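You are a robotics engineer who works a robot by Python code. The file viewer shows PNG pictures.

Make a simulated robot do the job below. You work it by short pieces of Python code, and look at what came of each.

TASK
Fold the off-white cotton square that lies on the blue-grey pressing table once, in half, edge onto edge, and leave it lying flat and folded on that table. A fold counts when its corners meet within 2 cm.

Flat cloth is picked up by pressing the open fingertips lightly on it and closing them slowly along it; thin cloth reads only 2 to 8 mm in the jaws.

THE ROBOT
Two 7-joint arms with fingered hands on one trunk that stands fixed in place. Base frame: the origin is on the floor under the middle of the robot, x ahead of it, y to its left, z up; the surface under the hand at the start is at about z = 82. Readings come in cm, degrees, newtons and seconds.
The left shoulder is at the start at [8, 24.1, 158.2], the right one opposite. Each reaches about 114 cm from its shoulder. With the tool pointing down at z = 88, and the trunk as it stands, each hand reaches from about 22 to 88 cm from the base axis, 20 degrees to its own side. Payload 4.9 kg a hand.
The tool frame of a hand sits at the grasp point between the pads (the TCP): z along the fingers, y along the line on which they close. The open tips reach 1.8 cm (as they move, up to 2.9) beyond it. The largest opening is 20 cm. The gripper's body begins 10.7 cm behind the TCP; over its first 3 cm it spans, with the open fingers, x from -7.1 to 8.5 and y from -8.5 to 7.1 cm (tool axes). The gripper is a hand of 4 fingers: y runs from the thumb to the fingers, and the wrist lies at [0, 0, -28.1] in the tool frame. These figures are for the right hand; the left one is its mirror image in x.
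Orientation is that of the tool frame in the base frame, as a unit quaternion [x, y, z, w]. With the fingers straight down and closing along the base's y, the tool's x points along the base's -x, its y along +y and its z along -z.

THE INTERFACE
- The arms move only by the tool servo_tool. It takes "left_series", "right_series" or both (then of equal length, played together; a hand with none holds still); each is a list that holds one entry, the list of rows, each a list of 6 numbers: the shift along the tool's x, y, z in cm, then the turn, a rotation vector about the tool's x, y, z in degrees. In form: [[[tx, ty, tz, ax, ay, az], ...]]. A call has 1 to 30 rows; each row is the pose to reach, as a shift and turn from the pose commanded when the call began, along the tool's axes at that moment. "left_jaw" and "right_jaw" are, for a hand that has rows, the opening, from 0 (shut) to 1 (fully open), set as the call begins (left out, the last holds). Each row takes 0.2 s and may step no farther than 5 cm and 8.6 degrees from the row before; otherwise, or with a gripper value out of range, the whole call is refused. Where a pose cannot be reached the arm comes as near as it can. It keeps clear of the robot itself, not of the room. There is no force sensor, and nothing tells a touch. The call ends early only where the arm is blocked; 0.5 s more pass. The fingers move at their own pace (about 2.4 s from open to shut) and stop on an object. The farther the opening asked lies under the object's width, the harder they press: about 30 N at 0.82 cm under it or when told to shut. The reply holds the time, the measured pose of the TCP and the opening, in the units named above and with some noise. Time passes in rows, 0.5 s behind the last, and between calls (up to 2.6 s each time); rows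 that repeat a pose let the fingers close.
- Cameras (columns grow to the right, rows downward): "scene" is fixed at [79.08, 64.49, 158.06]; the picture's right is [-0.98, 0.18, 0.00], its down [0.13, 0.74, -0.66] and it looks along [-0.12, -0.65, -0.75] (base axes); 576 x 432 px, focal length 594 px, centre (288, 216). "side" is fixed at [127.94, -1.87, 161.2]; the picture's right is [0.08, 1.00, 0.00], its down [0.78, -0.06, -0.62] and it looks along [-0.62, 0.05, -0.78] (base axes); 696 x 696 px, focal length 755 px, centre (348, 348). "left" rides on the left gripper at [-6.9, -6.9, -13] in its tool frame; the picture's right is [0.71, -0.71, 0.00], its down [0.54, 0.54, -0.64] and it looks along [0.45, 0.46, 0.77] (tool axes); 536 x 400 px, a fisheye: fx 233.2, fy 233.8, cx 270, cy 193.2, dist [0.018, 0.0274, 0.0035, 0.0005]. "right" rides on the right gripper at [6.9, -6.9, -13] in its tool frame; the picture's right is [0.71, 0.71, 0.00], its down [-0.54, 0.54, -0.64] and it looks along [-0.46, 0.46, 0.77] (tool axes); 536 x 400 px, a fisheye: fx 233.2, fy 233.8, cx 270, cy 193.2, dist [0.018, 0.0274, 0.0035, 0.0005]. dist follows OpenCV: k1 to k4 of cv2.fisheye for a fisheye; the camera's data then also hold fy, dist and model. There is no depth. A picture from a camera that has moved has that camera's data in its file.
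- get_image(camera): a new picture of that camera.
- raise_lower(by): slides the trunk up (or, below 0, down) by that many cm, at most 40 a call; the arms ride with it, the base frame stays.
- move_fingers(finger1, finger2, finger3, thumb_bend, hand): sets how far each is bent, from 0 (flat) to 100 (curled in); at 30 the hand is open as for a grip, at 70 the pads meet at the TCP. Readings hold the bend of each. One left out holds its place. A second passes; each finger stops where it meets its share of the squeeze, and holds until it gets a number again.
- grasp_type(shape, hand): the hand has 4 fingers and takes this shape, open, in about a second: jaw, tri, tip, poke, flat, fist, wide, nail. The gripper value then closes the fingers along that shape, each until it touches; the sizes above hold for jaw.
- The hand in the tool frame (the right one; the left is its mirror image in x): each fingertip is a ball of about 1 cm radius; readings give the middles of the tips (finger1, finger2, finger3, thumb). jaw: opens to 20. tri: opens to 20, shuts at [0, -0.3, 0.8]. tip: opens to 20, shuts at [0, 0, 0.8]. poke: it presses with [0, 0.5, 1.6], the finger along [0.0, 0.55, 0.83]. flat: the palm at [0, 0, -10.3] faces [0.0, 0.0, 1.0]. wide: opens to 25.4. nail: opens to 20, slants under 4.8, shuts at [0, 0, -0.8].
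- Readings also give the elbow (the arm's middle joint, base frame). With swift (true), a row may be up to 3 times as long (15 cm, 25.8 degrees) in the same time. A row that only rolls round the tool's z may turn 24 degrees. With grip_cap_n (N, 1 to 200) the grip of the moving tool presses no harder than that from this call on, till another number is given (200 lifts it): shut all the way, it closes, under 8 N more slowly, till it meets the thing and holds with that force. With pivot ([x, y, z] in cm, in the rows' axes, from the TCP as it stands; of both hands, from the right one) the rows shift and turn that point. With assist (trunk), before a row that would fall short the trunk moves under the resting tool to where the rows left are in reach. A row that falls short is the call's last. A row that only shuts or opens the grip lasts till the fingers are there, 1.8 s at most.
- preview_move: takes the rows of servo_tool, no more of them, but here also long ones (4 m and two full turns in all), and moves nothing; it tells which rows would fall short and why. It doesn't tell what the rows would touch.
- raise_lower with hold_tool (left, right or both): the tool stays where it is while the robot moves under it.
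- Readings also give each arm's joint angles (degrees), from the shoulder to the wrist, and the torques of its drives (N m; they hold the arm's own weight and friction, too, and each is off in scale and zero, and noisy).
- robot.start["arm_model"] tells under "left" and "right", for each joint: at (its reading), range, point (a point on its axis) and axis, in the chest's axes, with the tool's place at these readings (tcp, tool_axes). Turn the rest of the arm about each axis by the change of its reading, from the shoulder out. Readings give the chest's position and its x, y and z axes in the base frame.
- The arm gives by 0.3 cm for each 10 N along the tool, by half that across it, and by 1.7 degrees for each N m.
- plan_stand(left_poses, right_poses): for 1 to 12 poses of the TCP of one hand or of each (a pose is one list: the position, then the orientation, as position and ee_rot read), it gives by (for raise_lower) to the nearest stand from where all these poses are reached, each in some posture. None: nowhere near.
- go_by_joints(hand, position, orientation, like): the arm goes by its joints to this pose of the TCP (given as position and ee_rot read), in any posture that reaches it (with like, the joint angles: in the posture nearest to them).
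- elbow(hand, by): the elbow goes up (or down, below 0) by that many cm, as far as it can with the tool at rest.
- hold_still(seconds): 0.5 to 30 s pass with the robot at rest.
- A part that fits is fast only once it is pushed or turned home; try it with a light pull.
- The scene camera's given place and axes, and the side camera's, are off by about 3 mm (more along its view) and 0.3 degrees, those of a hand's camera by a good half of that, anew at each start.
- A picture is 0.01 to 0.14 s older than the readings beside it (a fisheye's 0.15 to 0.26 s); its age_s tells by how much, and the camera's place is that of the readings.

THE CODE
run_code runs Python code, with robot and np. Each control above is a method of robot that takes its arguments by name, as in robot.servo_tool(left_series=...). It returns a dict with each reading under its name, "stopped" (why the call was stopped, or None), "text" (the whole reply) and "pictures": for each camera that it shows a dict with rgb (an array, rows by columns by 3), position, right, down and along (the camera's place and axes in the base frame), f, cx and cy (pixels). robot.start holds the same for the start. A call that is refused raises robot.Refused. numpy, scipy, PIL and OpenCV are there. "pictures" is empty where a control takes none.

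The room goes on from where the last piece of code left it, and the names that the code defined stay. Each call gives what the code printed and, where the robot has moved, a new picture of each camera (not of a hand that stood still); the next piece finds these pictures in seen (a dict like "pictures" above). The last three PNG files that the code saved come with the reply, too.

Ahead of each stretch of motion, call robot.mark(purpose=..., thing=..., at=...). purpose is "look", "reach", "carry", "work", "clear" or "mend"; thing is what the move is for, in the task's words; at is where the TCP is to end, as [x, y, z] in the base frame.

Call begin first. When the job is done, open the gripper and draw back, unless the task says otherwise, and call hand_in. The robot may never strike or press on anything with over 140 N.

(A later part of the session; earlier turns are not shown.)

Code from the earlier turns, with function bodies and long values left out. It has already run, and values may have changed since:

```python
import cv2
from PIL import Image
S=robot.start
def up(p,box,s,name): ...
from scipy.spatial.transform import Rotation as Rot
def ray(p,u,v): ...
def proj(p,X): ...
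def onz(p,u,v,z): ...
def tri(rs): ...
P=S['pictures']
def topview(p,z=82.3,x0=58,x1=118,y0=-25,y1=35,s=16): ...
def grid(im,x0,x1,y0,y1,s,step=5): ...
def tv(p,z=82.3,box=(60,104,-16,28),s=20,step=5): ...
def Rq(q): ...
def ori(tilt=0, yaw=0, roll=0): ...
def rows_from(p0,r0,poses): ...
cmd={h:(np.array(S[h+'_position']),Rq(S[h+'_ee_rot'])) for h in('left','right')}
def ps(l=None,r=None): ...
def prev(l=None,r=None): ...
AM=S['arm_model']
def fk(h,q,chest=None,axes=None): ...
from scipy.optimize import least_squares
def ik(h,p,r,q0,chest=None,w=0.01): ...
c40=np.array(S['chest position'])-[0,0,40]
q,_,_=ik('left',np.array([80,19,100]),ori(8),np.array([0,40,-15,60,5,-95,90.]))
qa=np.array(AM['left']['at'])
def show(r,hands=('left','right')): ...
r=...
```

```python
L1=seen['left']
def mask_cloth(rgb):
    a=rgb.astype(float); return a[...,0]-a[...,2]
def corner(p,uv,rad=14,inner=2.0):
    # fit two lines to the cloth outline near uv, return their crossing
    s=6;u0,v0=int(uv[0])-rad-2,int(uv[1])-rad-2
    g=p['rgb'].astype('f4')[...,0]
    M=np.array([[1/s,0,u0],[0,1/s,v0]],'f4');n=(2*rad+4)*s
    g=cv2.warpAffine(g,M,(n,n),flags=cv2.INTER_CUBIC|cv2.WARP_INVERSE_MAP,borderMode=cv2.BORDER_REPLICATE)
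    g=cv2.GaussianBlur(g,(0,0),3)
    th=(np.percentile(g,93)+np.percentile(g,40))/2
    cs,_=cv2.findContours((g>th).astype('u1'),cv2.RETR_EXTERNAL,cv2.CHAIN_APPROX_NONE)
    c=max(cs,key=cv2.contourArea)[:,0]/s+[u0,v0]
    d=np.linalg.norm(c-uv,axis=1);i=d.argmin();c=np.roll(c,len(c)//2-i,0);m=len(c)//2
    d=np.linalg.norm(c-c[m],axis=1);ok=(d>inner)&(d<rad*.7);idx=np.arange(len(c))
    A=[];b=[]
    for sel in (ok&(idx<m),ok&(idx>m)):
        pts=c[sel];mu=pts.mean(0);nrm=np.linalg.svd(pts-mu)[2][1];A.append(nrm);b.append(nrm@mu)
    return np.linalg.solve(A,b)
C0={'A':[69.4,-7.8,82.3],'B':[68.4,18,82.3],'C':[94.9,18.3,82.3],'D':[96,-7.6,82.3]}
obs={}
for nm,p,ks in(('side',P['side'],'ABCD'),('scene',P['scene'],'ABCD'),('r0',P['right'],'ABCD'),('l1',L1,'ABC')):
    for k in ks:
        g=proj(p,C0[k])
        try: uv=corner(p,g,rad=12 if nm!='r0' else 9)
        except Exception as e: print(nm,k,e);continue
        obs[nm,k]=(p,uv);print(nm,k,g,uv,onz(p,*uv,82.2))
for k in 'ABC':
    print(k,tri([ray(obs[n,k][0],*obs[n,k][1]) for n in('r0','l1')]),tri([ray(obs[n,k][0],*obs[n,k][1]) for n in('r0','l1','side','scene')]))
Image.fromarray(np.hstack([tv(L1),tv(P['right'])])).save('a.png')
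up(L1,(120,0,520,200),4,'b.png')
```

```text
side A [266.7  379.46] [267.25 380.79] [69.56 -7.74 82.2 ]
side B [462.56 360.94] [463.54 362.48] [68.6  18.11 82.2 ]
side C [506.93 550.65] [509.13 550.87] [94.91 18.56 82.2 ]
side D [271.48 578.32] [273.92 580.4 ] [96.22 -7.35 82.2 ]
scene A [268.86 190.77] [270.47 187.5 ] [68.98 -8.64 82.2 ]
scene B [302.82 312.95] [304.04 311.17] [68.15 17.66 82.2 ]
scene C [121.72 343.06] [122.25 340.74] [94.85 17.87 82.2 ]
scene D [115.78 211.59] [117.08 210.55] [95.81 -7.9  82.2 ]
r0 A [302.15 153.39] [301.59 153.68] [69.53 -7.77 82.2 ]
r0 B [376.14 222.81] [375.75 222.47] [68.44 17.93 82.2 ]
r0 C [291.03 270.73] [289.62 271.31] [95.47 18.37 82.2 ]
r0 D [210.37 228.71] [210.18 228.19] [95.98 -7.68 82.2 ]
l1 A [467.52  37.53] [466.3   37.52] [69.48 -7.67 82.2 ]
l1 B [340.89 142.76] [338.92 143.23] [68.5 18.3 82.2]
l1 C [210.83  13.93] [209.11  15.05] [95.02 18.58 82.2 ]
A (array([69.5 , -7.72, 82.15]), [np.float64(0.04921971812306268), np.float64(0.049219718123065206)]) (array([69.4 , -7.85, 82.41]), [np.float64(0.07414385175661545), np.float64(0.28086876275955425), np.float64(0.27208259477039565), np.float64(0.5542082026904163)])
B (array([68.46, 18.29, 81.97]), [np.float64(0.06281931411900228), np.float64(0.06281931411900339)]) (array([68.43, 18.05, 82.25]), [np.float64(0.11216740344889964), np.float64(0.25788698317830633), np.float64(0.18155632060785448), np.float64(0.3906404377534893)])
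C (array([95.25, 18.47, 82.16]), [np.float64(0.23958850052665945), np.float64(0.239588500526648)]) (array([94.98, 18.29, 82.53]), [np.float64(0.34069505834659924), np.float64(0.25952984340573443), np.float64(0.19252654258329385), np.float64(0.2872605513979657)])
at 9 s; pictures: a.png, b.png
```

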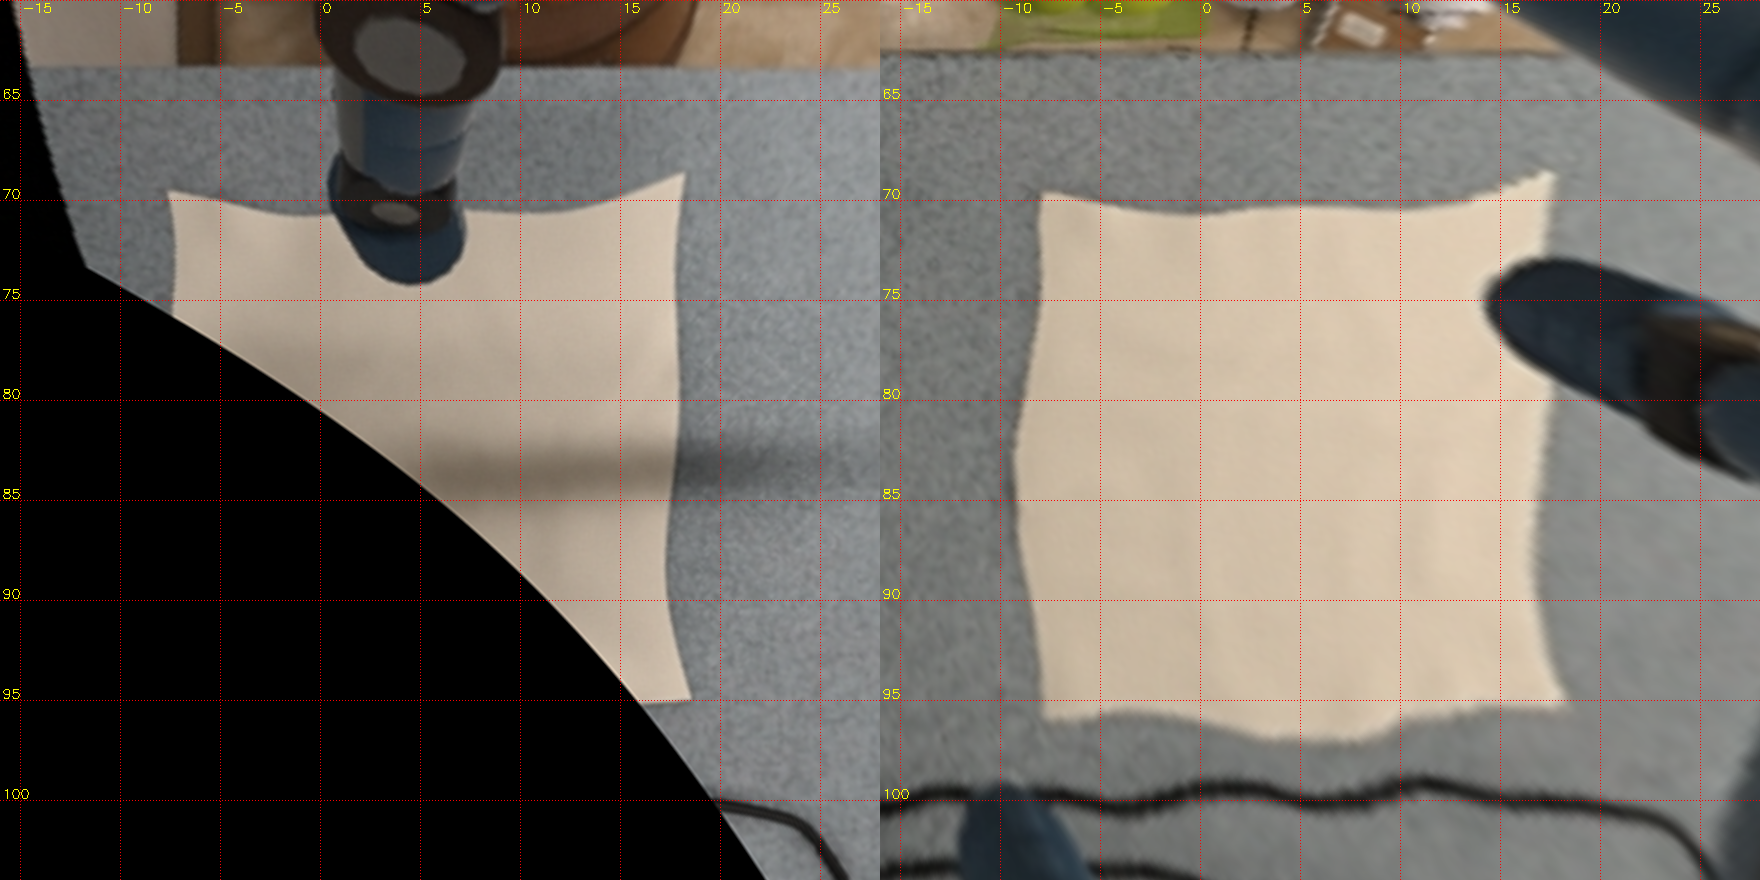

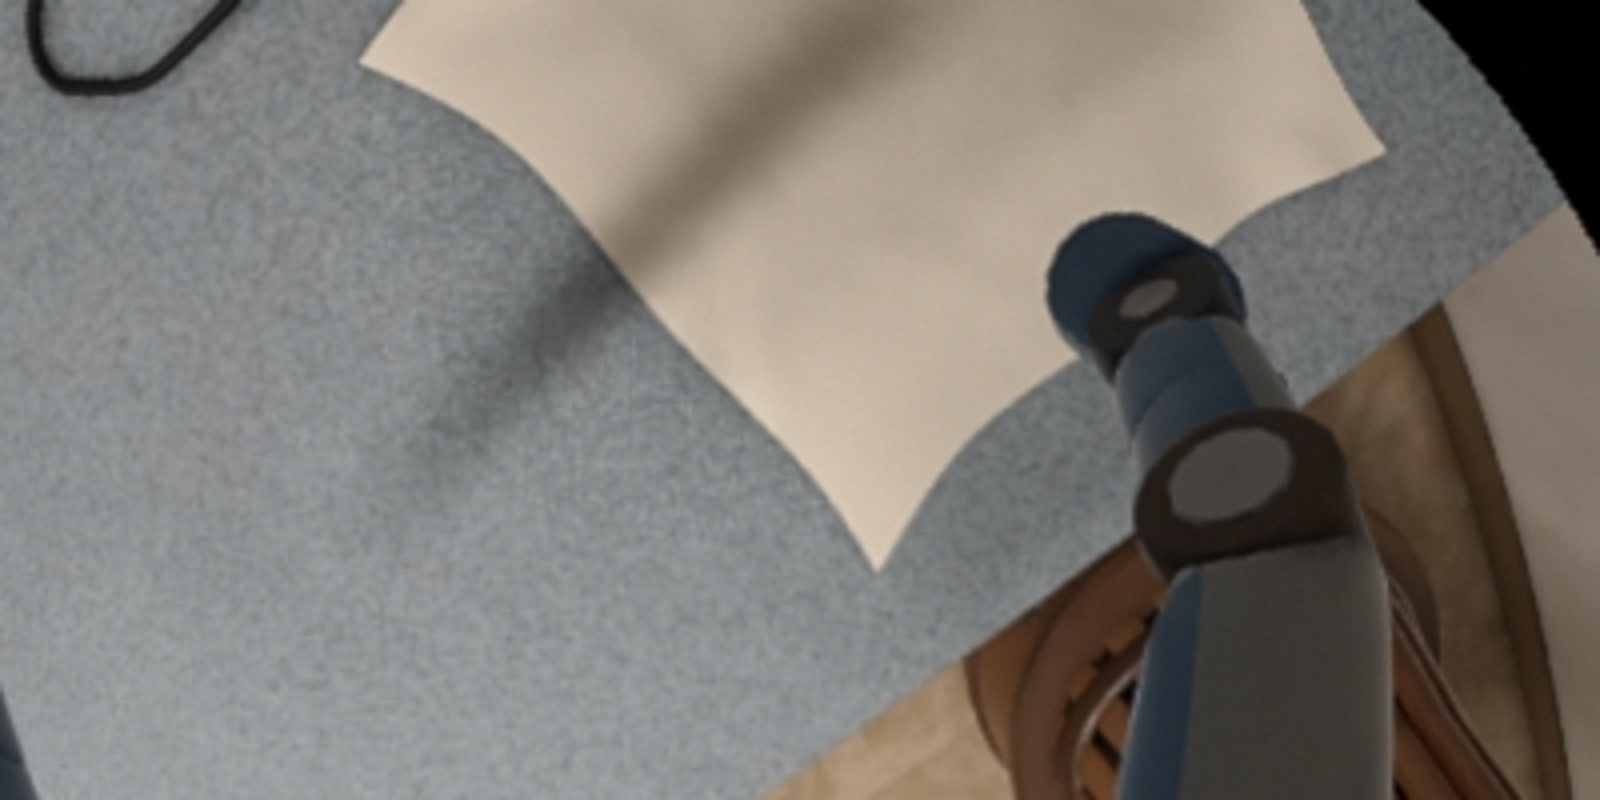

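```python
cmd['right']=(np.array([66.3,-18.62,103.02]),ori(0))
for sep in (26,24,22,20,18,16,14):
    print(sep,prev(l=[([83,5.5+sep/2,98],ori(6))],r=[([83,5.5-sep/2,98],ori(6))]).split('\nleft fingertips')[0])
```

```text
26 every row is in reach
24 every row is in reach
22 every row is in reach
20 every row is in reach
18 every row is in reach
16 every row is in reach
14 every row is in reach
at 9 s; pictures: scene, side
```

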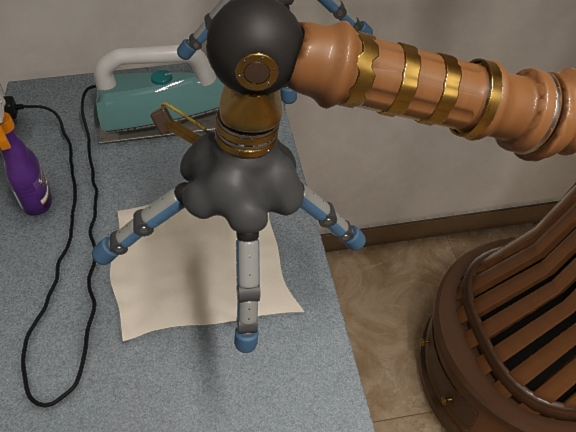

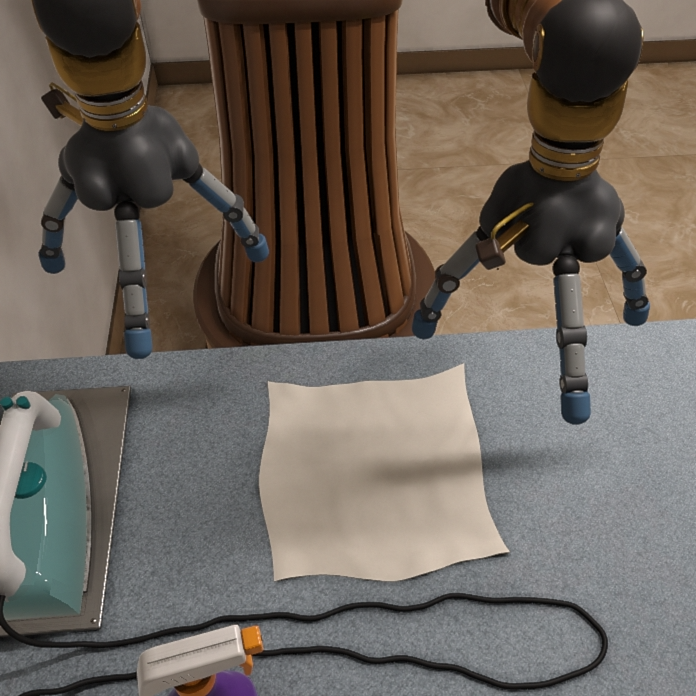

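```python
for sep in (28,24,22,20,18,16,14,10):
    print(sep,prev(r=[([78,-12,102],ori(8)),([78,21-sep,102],ori(8))]).split('\nright fingertips')[0])
```

```text
28 every row is in reach
24 every row is in reach
22 every row is in reach
20 every row is in reach
18 every row is in reach
16 every row is in reach
14 every row is in reach
10 every row is in reach
at 9 s; pictures: scene, side
```

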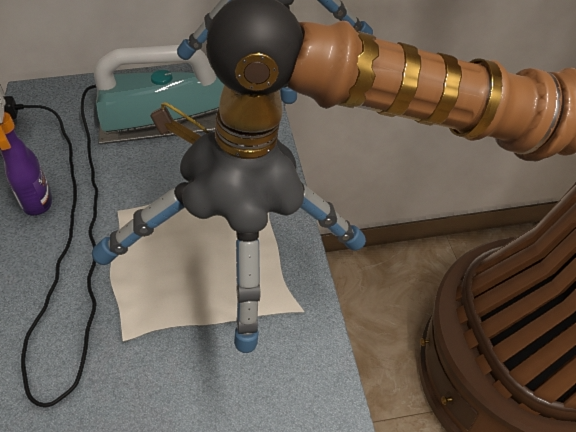

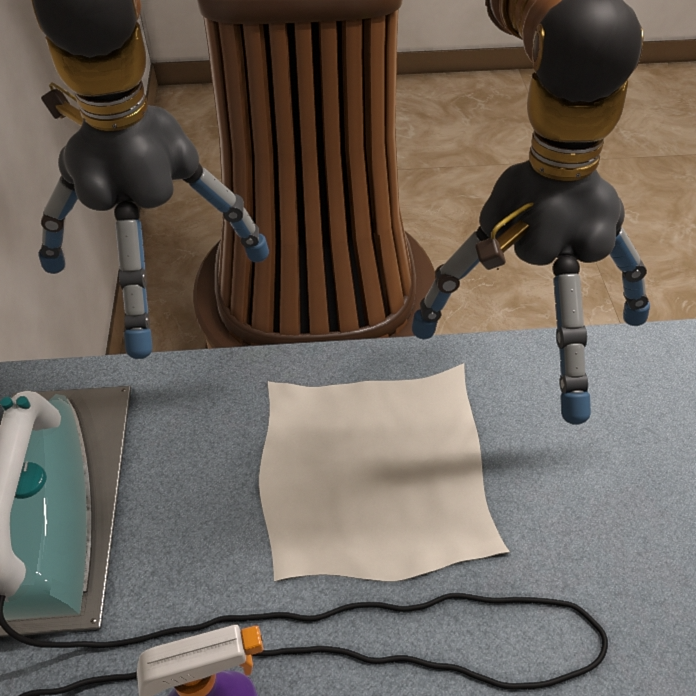

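```python
from scipy.spatial.transform import Slerp
def line(a,b,n,ease=True):
    sl=Slerp([0,1],Rot.concatenate([a[1],b[1]]));out=[]
    for i in range(1,n+1):
        s=i/n
        if ease: s=0.5*s+0.5*(3*s*s-2*s**3)
        out.append((np.array(a[0])+(np.array(b[0])-a[0])*s,sl(min(s,1))))
    return out
def go(l=None,r=None,**kw):
    if l: kw['left_series']=[rows_from(*cmd['left'],l)]
    if r: kw['right_series']=[rows_from(*cmd['right'],r)]
    res=robot.servo_tool(**kw)
    if l: cmd['left']=(np.array(l[-1][0],float),l[-1][1])
    if r: cmd['right']=(np.array(r[-1][0],float),r[-1][1])
    for h in('left','right'):
        e=np.array(res[h+'_position'])-cmd[h][0]
        print(h,'err',e,'rot',(Rq(res[h+'_ee_rot'])*cmd[h][1].inv()).as_rotvec(degrees=True))
    return res
robot.mark(purpose='reach',thing='off-white cotton square (far corners)',at=[93.7,-3.9,84.6])
tl=(np.array([84,16.5,97]),ori(6));tr=(np.array([84,-5.5,97]),ori(6))
print(prev(l=[tl],r=[tr]).split('\n')[0])
r=go(line(cmd['left'],tl,10),line(cmd['right'],tr,10),left_jaw=0.18,right_jaw=0.18)
show(r)
if r['stopped'] is None:
    r=robot.raise_lower(by=-40,hold_tool='both')
    print(r['text'][:400]);show(r)
```

```text
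every row is in reach
left err [-0.13  0.06 -0.01] rot [-0.01 -0.07  0.11]
right err [ 0.11 -0.02  0.05] rot [-0.22 -0.07 -0.13]
t 12.0 stopped None chest [0.95, 0.03, 158.1]
left [83.87 16.56 96.99] z [0.106, 0.0, -0.994] gap 4.04 bend [0.0, 66.0, 0.0, 61.0]
   tips [[-14.4, 0.04, -1.14], [-0.04, 2.32, 0.62], [14.42, -0.04, -1.18], [-0.07, -2.92, 0.6]]
   q [-1.3, 39.0, -9.5, 56.3, 4.9, -88.7, 99.2] tau [0.18, 24.89, 1.24, 16.27, -0.07, 0.2, -0.01]
right [84.11 -5.52 97.05] z [0.106, -0.004, -0.994] gap 3.81 bend [0.0, 66.0, 0.0, 62.0]
   tips [[14.21, -0.01, -0.99], [0.0, 2.06, 0.5], [-14.18, -0.03, -1.0], [0.06, -2.75, 0.59]]
   q [-6.5, 43.6, -18.5, 49.3, 10.2, -85.6, -69.5] tau [1.11, 38.53, 0.51, 13.46, -0.3, 0.28, 0.17]
time: 15.8
left_position: [83.86, 16.38, 97.09]
left_ee_rot: [0.0, 0.999, 0.0, 0.053]
left_finger_gap: 3.6
left_shape: tip
left_bend: [0.0, 63.0, 0.0, 63.0]
left_fingertips: [[-14.4, 0.04, -1.14], [0.02, 2.69, 0.78], [14.42, -0.04, -1.18], [0.03, -2.8, 0.81]]
left_joint angles: [-1.2, 46.1, -8.2, 74.4, 5.5, -113.8, 99.8]
left_joint torques: [0.03, 25.94, 1.23, 14.29, -0.02, 0.24, -0.06]
left_elbow
t 15.8 stopped None chest [0.75, 0.08, 136.35]
left [83.86 16.38 97.09] z [0.106, 0.0, -0.994] gap 3.6 bend [0.0, 63.0, 0.0, 63.0]
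   tips [[-14.4, 0.04, -1.14], [0.02, 2.69, 0.78], [14.42, -0.04, -1.18], [0.03, -2.8, 0.81]]
   q [-1.2, 46.1, -8.2, 74.4, 5.5, -113.8, 99.8] tau [0.03, 25.94, 1.23, 14.29, -0.02, 0.24, -0.06]
right [84.06 -5.63 96.96] z [0.106, -0.004, -0.994] gap 3.54 bend [0.0, 63.0, 0.0, 63.0]
   tips [[14.56, 0.05, -1.27], [-0.03, 2.78, 0.85], [-14.55, -0.02, -1.34], [0.05, -2.77, 0.84]]
   q [-5.0, 49.5, -17.1, 69.3, 11.7, -111.0, -68.1] tau [0.1, 39.09, -0.17, 13.5, -0.39, 0.24, 0.18]
at 16 s; pictures: scene, right, left, side
```

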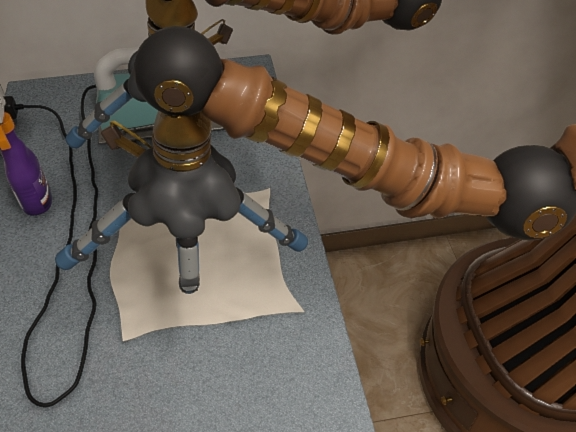

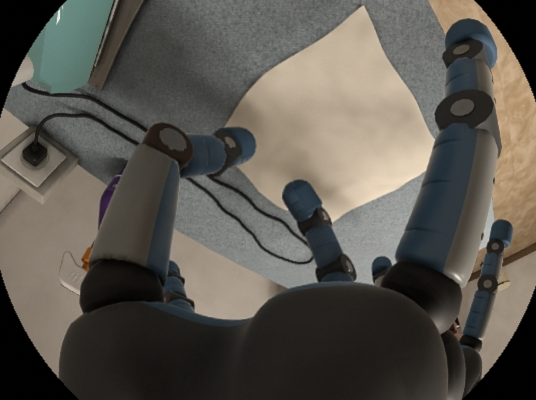

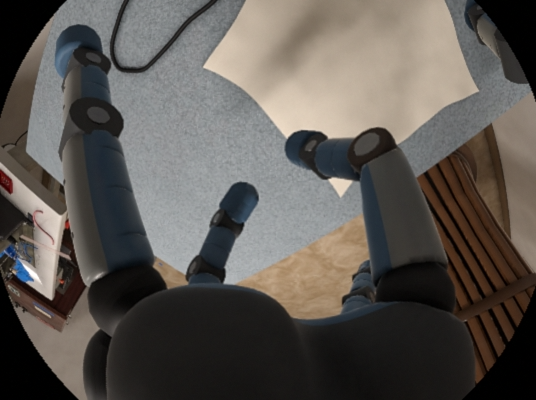

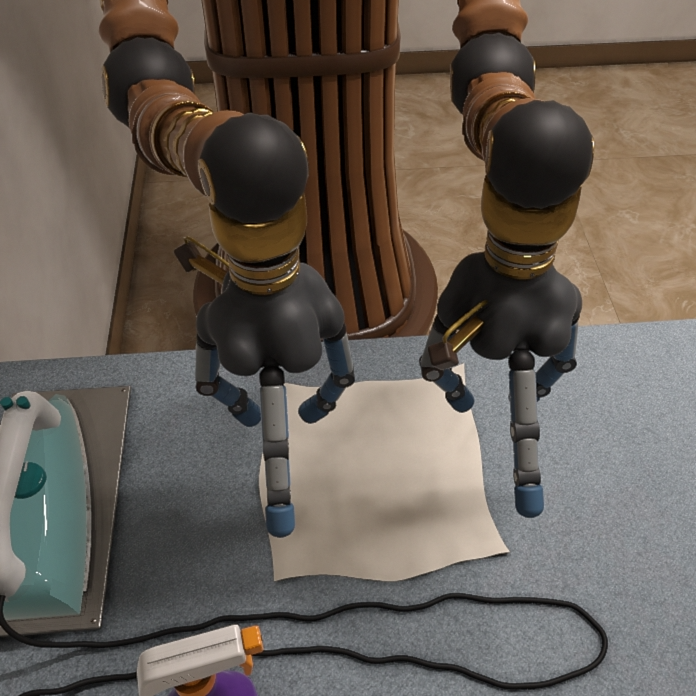

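```python
print(r['stopped'],r['text'][-400:])
sd=seen['side']
up(sd,(170,220,610,560),3,'a.png')
for u,v,z in((196,388,101.3),(356,381,101.3),(196,318,108),(347,312,108),(421,372,101.3),(579,355,101.3),(436,305,108),(582,295,108)):
    print(u,v,onz(sd,u,v,z))
up(P['side'],(120,590,320,696),5,'b.png')
up(P['scene'],(0,80,100,230),6,'c.png')
for z in(100,103,106): print(z,onz(sd,262,638,z))
```

```text
None -1.27], [-0.03, 2.78, 0.85], [-14.55, -0.02, -1.34], [0.05, -2.77, 0.84]]
right_joint angles: [-5.0, 49.5, -17.1, 69.3, 11.7, -111.0, -68.1]
right_joint torques: [0.1, 39.09, -0.17, 13.5, -0.39, 0.24, 0.18]
right_elbow: [44.23, -19.6, 110.6]
trunk travel left (down, up): [-38.2, 45.8]
chest position: [0.75, 0.08, 136.35]
chest axes: [[1.0, 0.0, -0.0059], [0.0, 1.0, -0.0003], [0.0059, 0.0003, 1.0]]
196 388 [ 84.   -13.25 101.3 ]
356 381 [ 84.38   2.36 101.3 ]
196 318 [ 80.85 -12.35 108.  ]
347 312 [ 81.21   1.73 108.  ]
421 372 [ 83.79   8.87 101.3 ]
579 355 [ 82.92  25.04 101.3 ]
436 305 [ 81.    10.18 108.  ]
582 295 [ 80.83  24.28 108.  ]
100 [108.    -7.14 100.  ]
103 [108.97  -6.88 103.  ]
106 [109.95  -6.62 106.  ]
at 16 s; pictures: a.png, b.png, c.png
```

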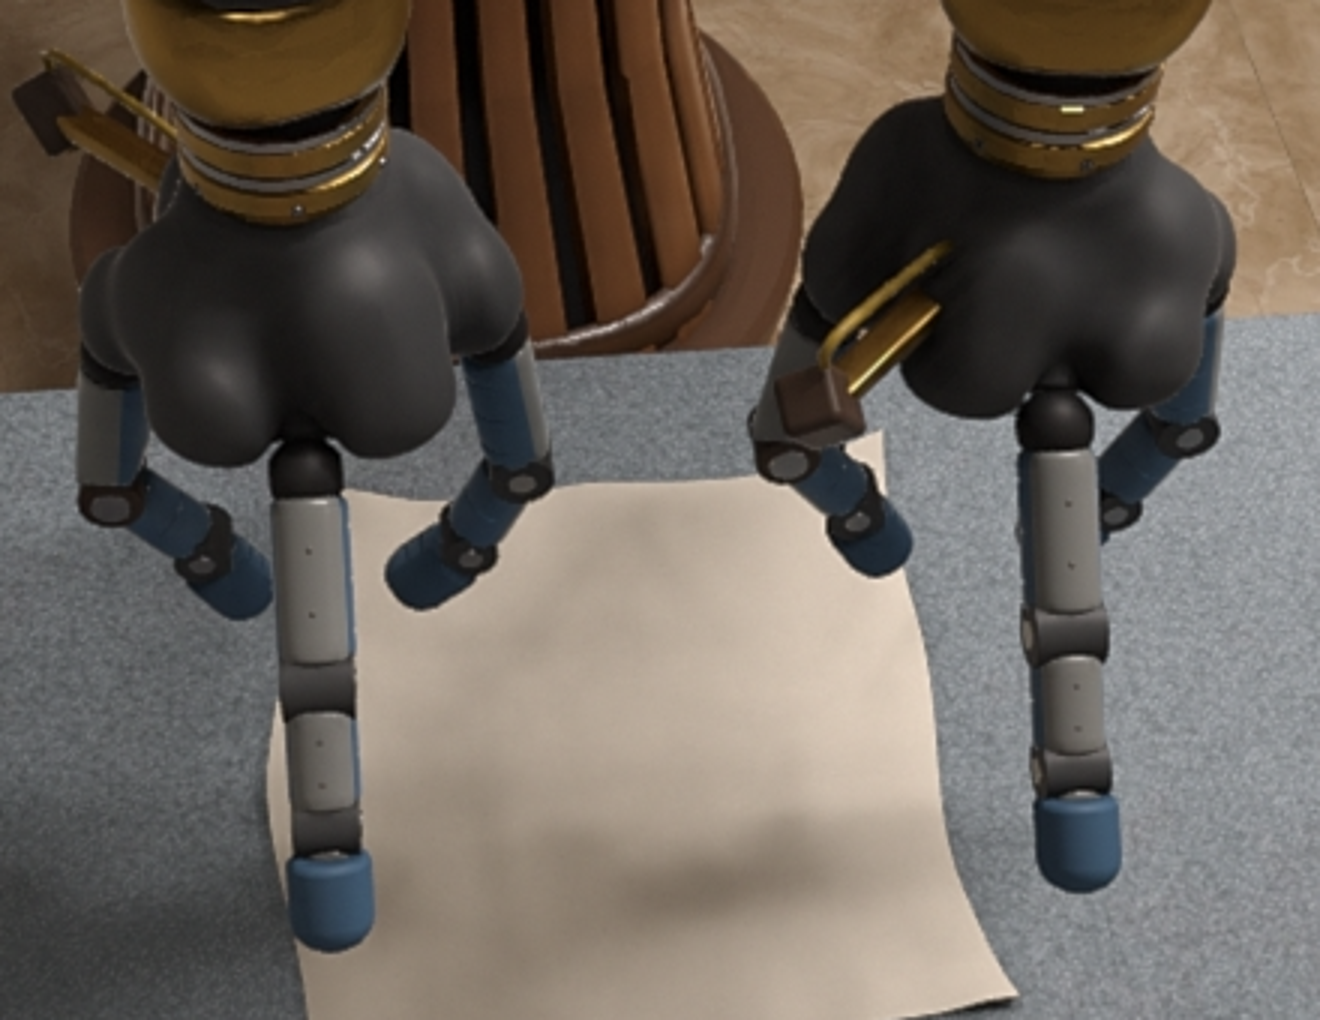

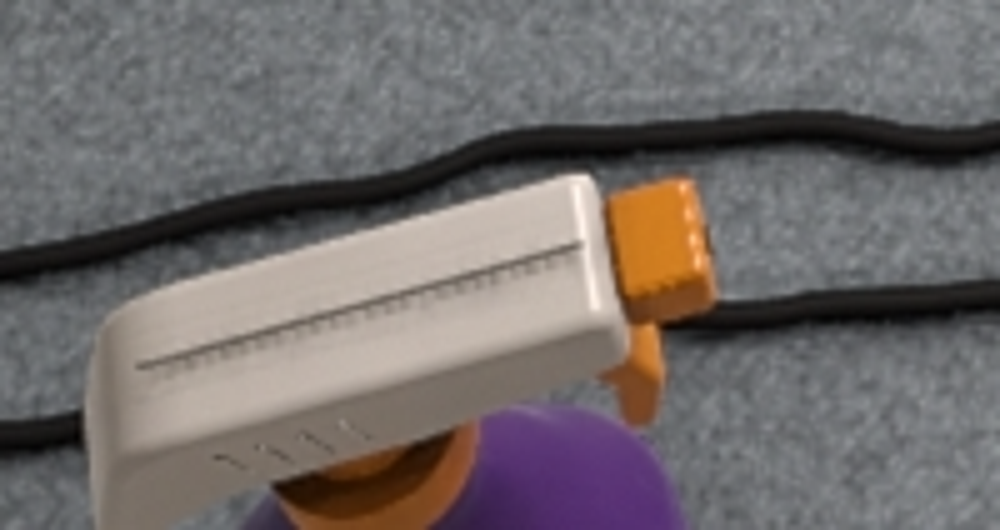

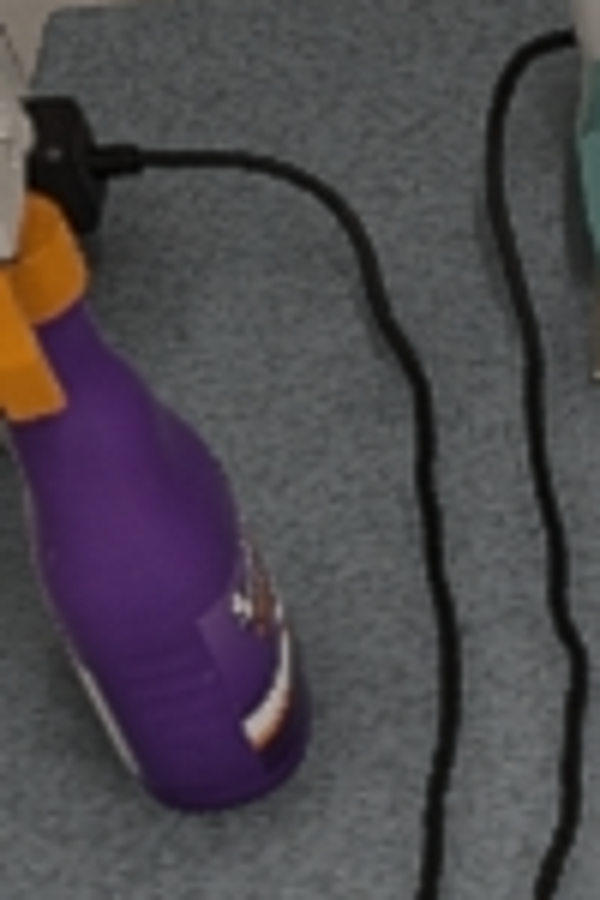

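```python
tl=(np.array([90.5,15.2,90.]),ori(6));tr=(np.array([90.5,-4.7,90.]),ori(6))
txt=prev(l=[tl],r=[tr]);print(txt)
assert txt.startswith('every')
r=go(line(cmd['left'],tl,5),line(cmd['right'],tr,5))
show(r)
if r['stopped'] is None:
    r=robot.raise_lower(by=-22,hold_tool='both')
    show(r)
```

```text
every row is in reach
left fingertips at the last pose, as now bent (base frame): [[104.7, 15.2, 92.7], [90.6, 17.9, 89.3], [76.0, 15.2, 89.7], [90.6, 12.4, 89.3]]
right fingertips at the last pose, as now bent (base frame): [[75.8, -4.8, 89.8], [90.5, -2.0, 89.2], [104.8, -4.8, 92.9], [90.5, -7.6, 89.2]]
left err [ 0.17  0.03 -0.19] rot [0.   0.04 0.  ]
right err [0.03 0.   0.26] rot [ 0.12 -0.07 -0.11]
t 17.3 stopped None chest [0.76, 0.08, 136.35]
left [90.67 15.23 89.81] z [0.104, 0.0, -0.995] gap 3.6 bend [0.0, 63.0, 0.0, 63.0]
   tips [[-14.4, 0.04, -1.14], [0.02, 2.69, 0.78], [14.42, -0.04, -1.18], [0.03, -2.8, 0.81]]
   q [-3.3, 53.6, -7.6, 49.5, 5.2, -96.5, 99.1] tau [0.38, 28.63, 0.79, 16.27, -0.05, 0.21, -0.03]
right [90.53 -4.7  90.26] z [0.106, 0.002, -0.994] gap 3.54 bend [0.0, 63.0, 0.0, 63.0]
   tips [[14.56, 0.05, -1.27], [-0.03, 2.78, 0.85], [-14.55, -0.02, -1.34], [0.05, -2.77, 0.84]]
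   q [-7.8, 57.8, -16.8, 42.8, 12.3, -93.2, -70.9] tau [0.3, 43.16, -0.56, 13.41, -0.52, 0.08, 0.04]
t 21.2 stopped None chest [0.66, -0.09, 114.52]
left [90.73 15.14 89.96] z [0.106, 0.0, -0.994] gap 3.6 bend [0.0, 63.0, 0.0, 63.0]
   tips [[-14.4, 0.04, -1.14], [0.02, 2.69, 0.78], [14.42, -0.04, -1.18], [0.03, -2.8, 0.81]]
   q [-3.1, 65.8, -7.3, 56.8, 6.6, -115.8, 99.8] tau [0.0, 29.93, 1.13, 13.91, -0.09, 0.28, 0.0]
right [90.53 -4.75 90.24] z [0.106, 0.002, -0.994] gap 3.54 bend [0.0, 63.0, 0.0, 63.0]
   tips [[14.56, 0.05, -1.27], [-0.03, 2.78, 0.85], [-14.55, -0.02, -1.34], [0.05, -2.77, 0.84]]
   q [-7.5, 69.4, -15.2, 50.9, 13.8, -112.6, -70.1] tau [-0.28, 45.37, 0.57, 12.98, -0.34, 0.23, 0.15]
at 21 s; pictures: scene, right, left, side
```

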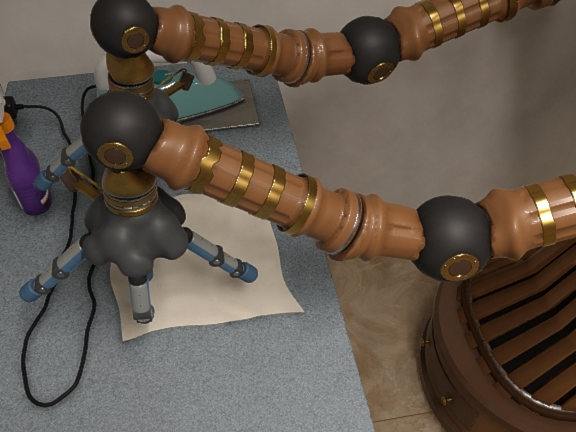

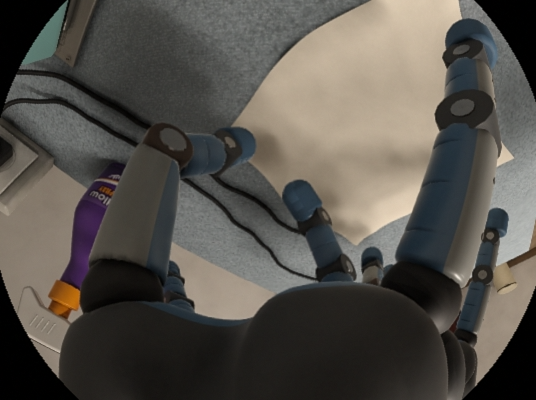

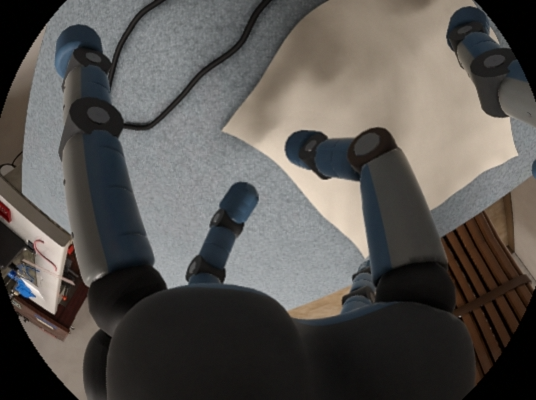

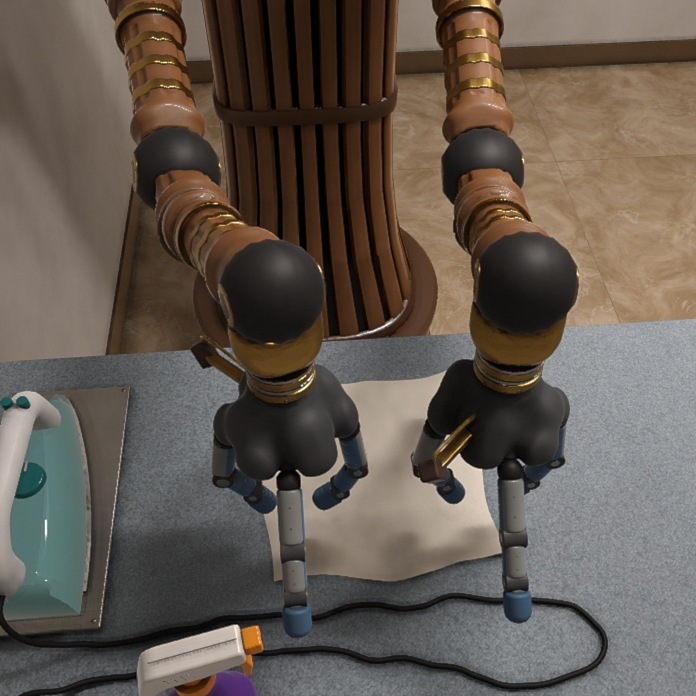

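```python
L3,R3=seen['left'],seen['right']
for nm,p,ks in(('l3',L3,'AC'),('r3',R3,'BC')):
    for k in ks:
        g=proj(p,{'A':[69.5,-7.7,82.2],'B':[68.5,18.2,82.2],'C':[95,18.55,82.2]}[k])
        try: uv=corner(p,g,rad=12)
        except Exception as e: print(nm,k,e);continue
        obs[nm,k]=(p,uv);print(nm,k,g,uv,onz(p,*uv,82.2))
print(tri([ray(obs[n,'C'][0],*obs[n,'C'][1]) for n in('l1','l3')]))
Image.fromarray(np.hstack([tv(R3,box=(84,102,-13,25),s=24,step=2),tv(L3,box=(84,102,-13,25),s=24,step=2)])).save('a.png')
print(prev(l=[([93.6,14.6,84],ori(6)),([93.6,12.9,83.8],ori(6))],r=[([94,-4.1,84],ori(6)),([94,-2.4,83.8],ori(6))]))
def arc(n=24,tend=40):
    out=[]
    for i in range(1,n+1):
        a=np.pi*i/n
        x=82.5+11.4*np.cos(a);z=84+0.8*i/n+9*np.sin(a)
        t=6+(tend-6)*min(1,(i/n)/0.9)
        out.append((x,z,t))
    return out
A=arc()
print(prev(l=[([x,13,z],ori(t)) for x,z,t in A],r=[([x,-2.5,z],ori(t)) for x,z,t in A]))
```

```text
l3 A [517.81 155.19] [517.78 154.57] [69.6  -7.72 82.2 ]
l3 C [221.52 130.92] [220.4  130.45] [95.12 18.6  82.2 ]
r3 B [513.2  159.27] [513.94 157.87] [68.36 18.01 82.2 ]
r3 C [357.58 244.5 ] [355.48 245.43] [95.4  18.55 82.2 ]
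(array([95.09, 18.62, 82.08]), [np.float64(0.033925391158804406), np.float64(0.03392539115877867)])
every row is in reach
left fingertips at the last pose, as now bent (base frame): [[108.0, 12.9, 86.3], [93.9, 15.6, 82.8], [79.3, 12.9, 83.3], [93.9, 10.1, 82.8]]
right fingertips at the last pose, as now bent (base frame): [[79.3, -2.4, 83.8], [94.0, 0.4, 83.2], [108.3, -2.4, 86.8], [94.0, -5.2, 83.2]]
every row is in reach
left fingertips at the last pose, as now bent (base frame): [[81.5, 13.0, 94.8], [71.8, 15.7, 84.0], [59.5, 13.0, 76.3], [71.8, 10.2, 84.0]]
right fingertips at the last pose, as now bent (base frame): [[59.0, -2.5, 76.6], [71.6, 0.3, 84.4], [81.4, -2.5, 95.4], [71.6, -5.3, 84.4]]
at 21 s; pictures: scene, side, a.png
```

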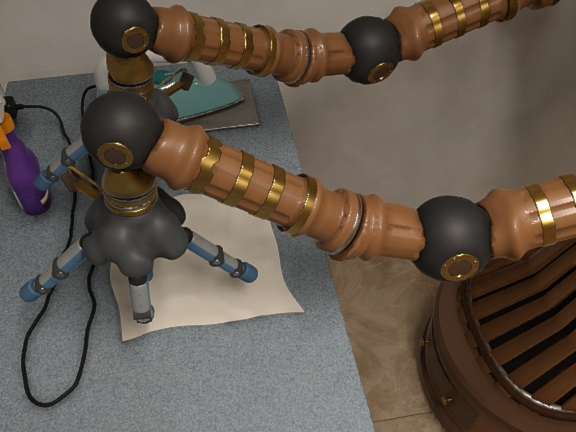

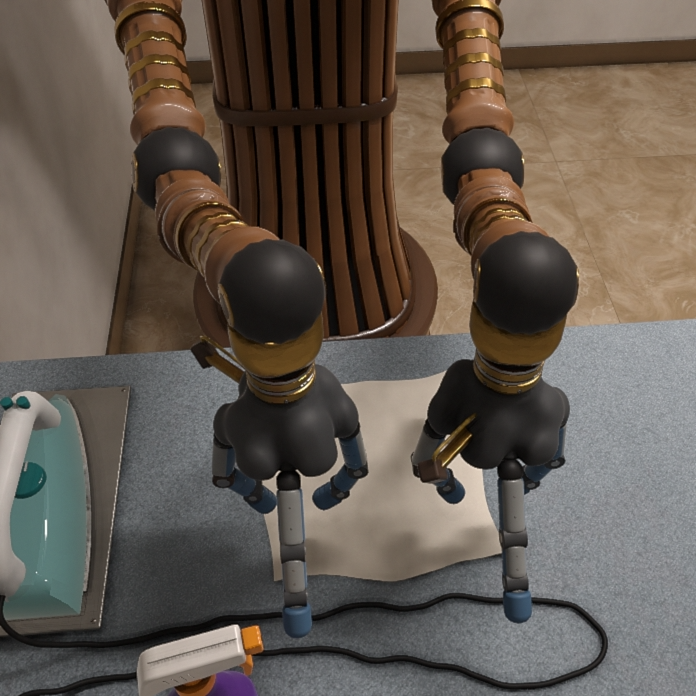

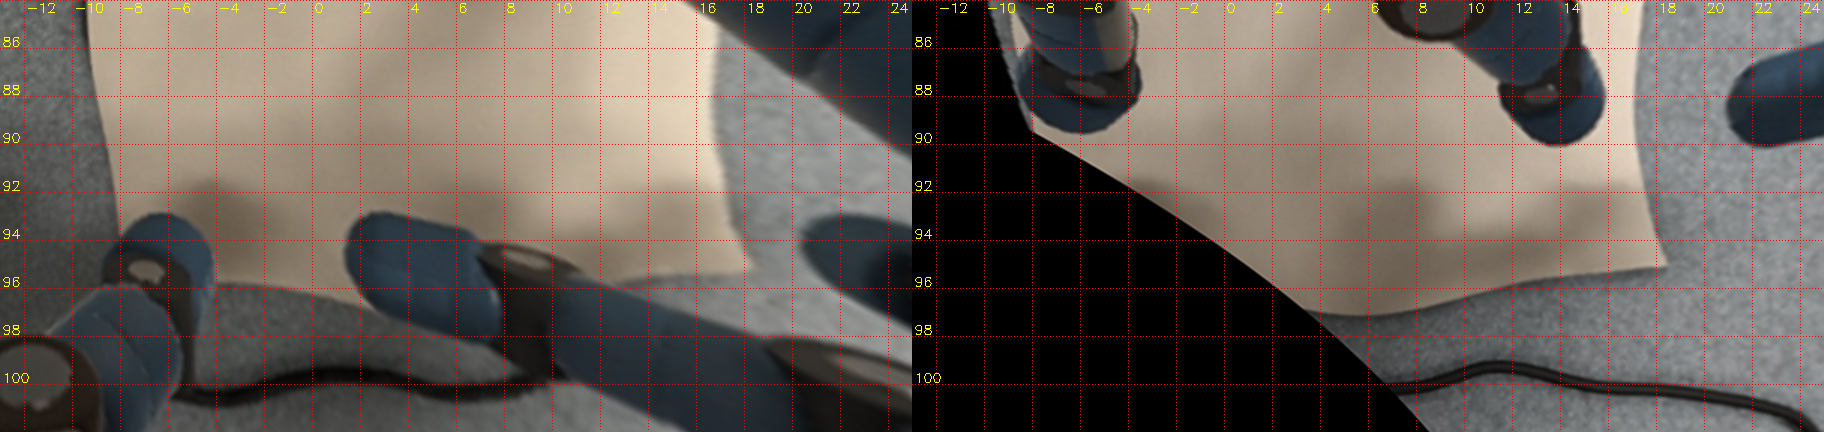

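```python
def brief(r):
    for h in('left','right'):
        print(h,r[h+'_position'],'gap',r[h+'_finger_gap'],'tips',[r[h+'_fingertips'][i][1:] for i in(1,3)],'near',r[h+'_fingertips'][2 if h=='left' else 0],'tau',r[h+'_joint torques'])
    print('stopped',r['stopped'],'t',r['time'],r['chest position'])
tl=(np.array([93.5,14.65,84.7]),ori(6));tr=(np.array([93.9,-4.2,84.7]),ori(6))
r=go(line(cmd['left'],tl,6),line(cmd['right'],tr,6))
brief(r)
def views(cams=('right','left'),name='a.png',s=3):
    ims=[]
    for c in cams:
        p=robot.get_image(camera=c)['pictures'][c]
        ims.append(np.array(Image.fromarray(p['rgb']).crop((130,50,410,300)).resize((280*s,250*s),Image.BICUBIC)))
    Image.fromarray(np.hstack(ims)).save(name)
views()
```

```text
left err [ 0.28 -0.01 -0.06] rot [ 0.   -0.07  0.  ]
right err [-0.04 -0.03  0.11] rot [ 0.12 -0.07 -0.11]
left [93.78, 14.64, 84.64] gap 3.6 tips [[2.69, 0.78], [-2.8, 0.81]] near [14.42, -0.04, -1.18] tau [0.44, 30.85, 1.27, 15.18, -0.05, 0.19, -0.01]
right [93.86, -4.23, 84.81] gap 3.54 tips [[2.78, 0.85], [-2.77, 0.84]] near [14.56, 0.05, -1.27] tau [0.93, 46.33, -0.48, 13.32, -0.43, 0.26, 0.28]
stopped None t 23.4 [0.68, -0.09, 114.52]
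at 23 s; pictures: scene, right, left, side, a.png
```

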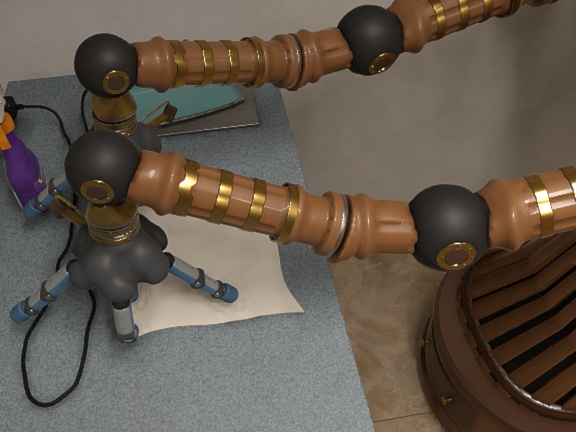

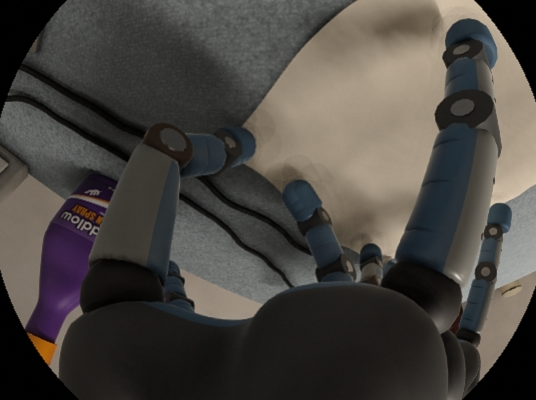

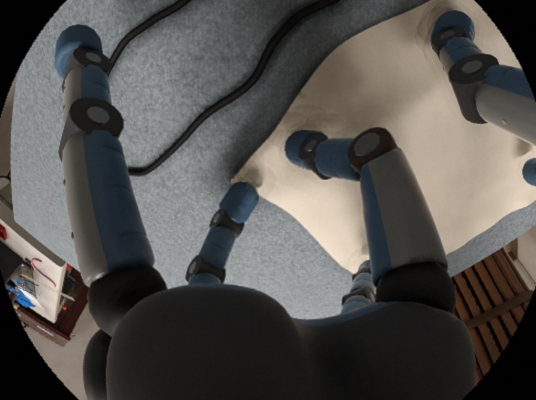

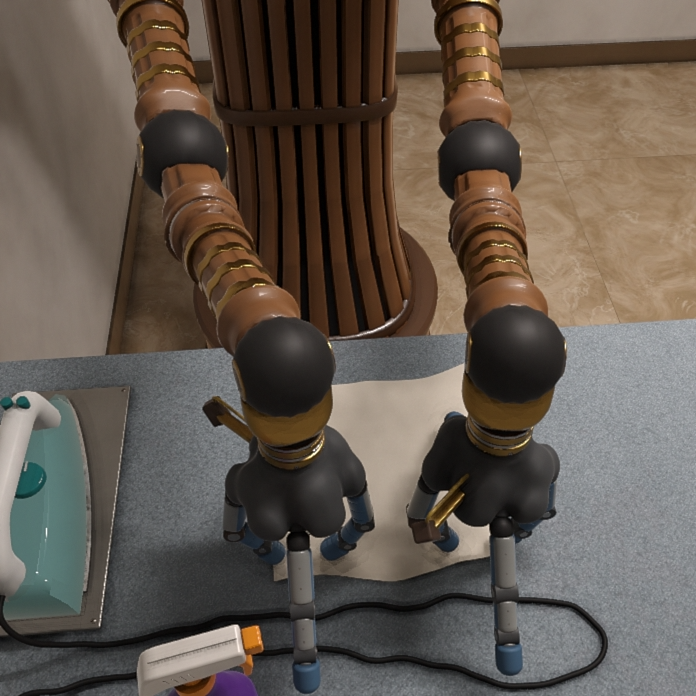

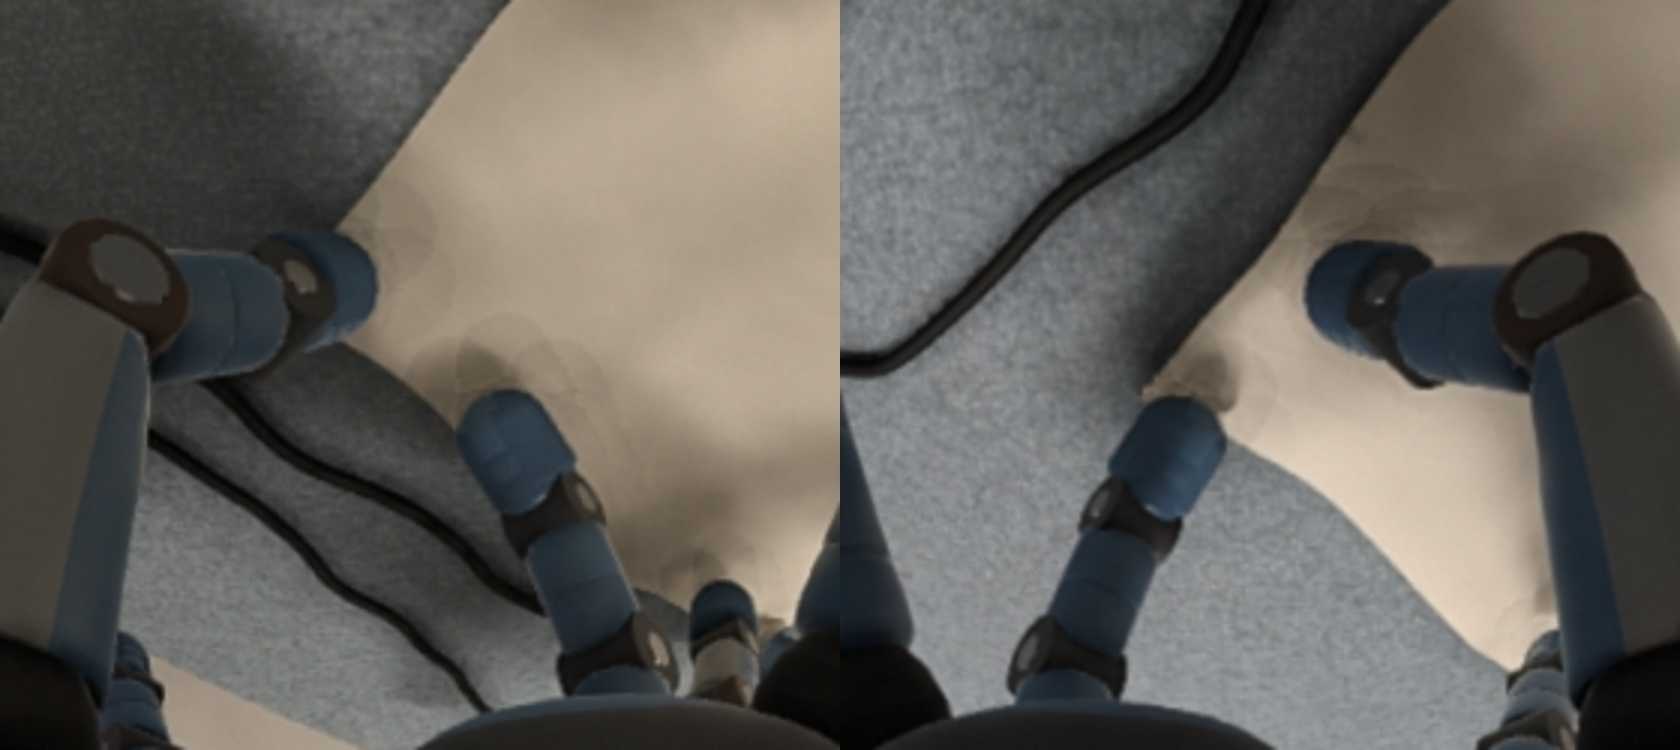

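```python
def shift(dl=None,dr=None,n=2,**kw):
    l=line(cmd['left'],(cmd['left'][0]+dl,cmd['left'][1]),n) if dl is not None else None
    rr=line(cmd['right'],(cmd['right'][0]+dr,cmd['right'][1]),n) if dr is not None else None
    return go(l,rr,**kw)
r=shift([0,0,-0.75],[0,0,-0.85],n=3)
brief(r);views()
```

```text
left err [ 0.26 -0.16  0.04] rot [-0.01 -0.07  0.11]
right err [-0.15  0.01  0.18] rot [ 0.12 -0.07 -0.11]
left [93.76, 14.49, 83.99] gap 3.61 tips [[2.8, 0.72], [-2.68, 0.77]] near [14.42, -0.04, -1.18] tau [-0.32, 29.64, 0.91, 14.15, 0.07, 0.25, -0.01]
right [93.75, -4.19, 84.03] gap 3.54 tips [[2.78, 0.85], [-2.77, 0.84]] near [14.56, 0.05, -1.27] tau [0.85, 46.47, -1.02, 13.61, -0.3, 0.13, 0.19]
stopped None t 24.3 [0.65, -0.09, 114.53]
at 24 s; pictures: scene, right, left, side, a.png
```

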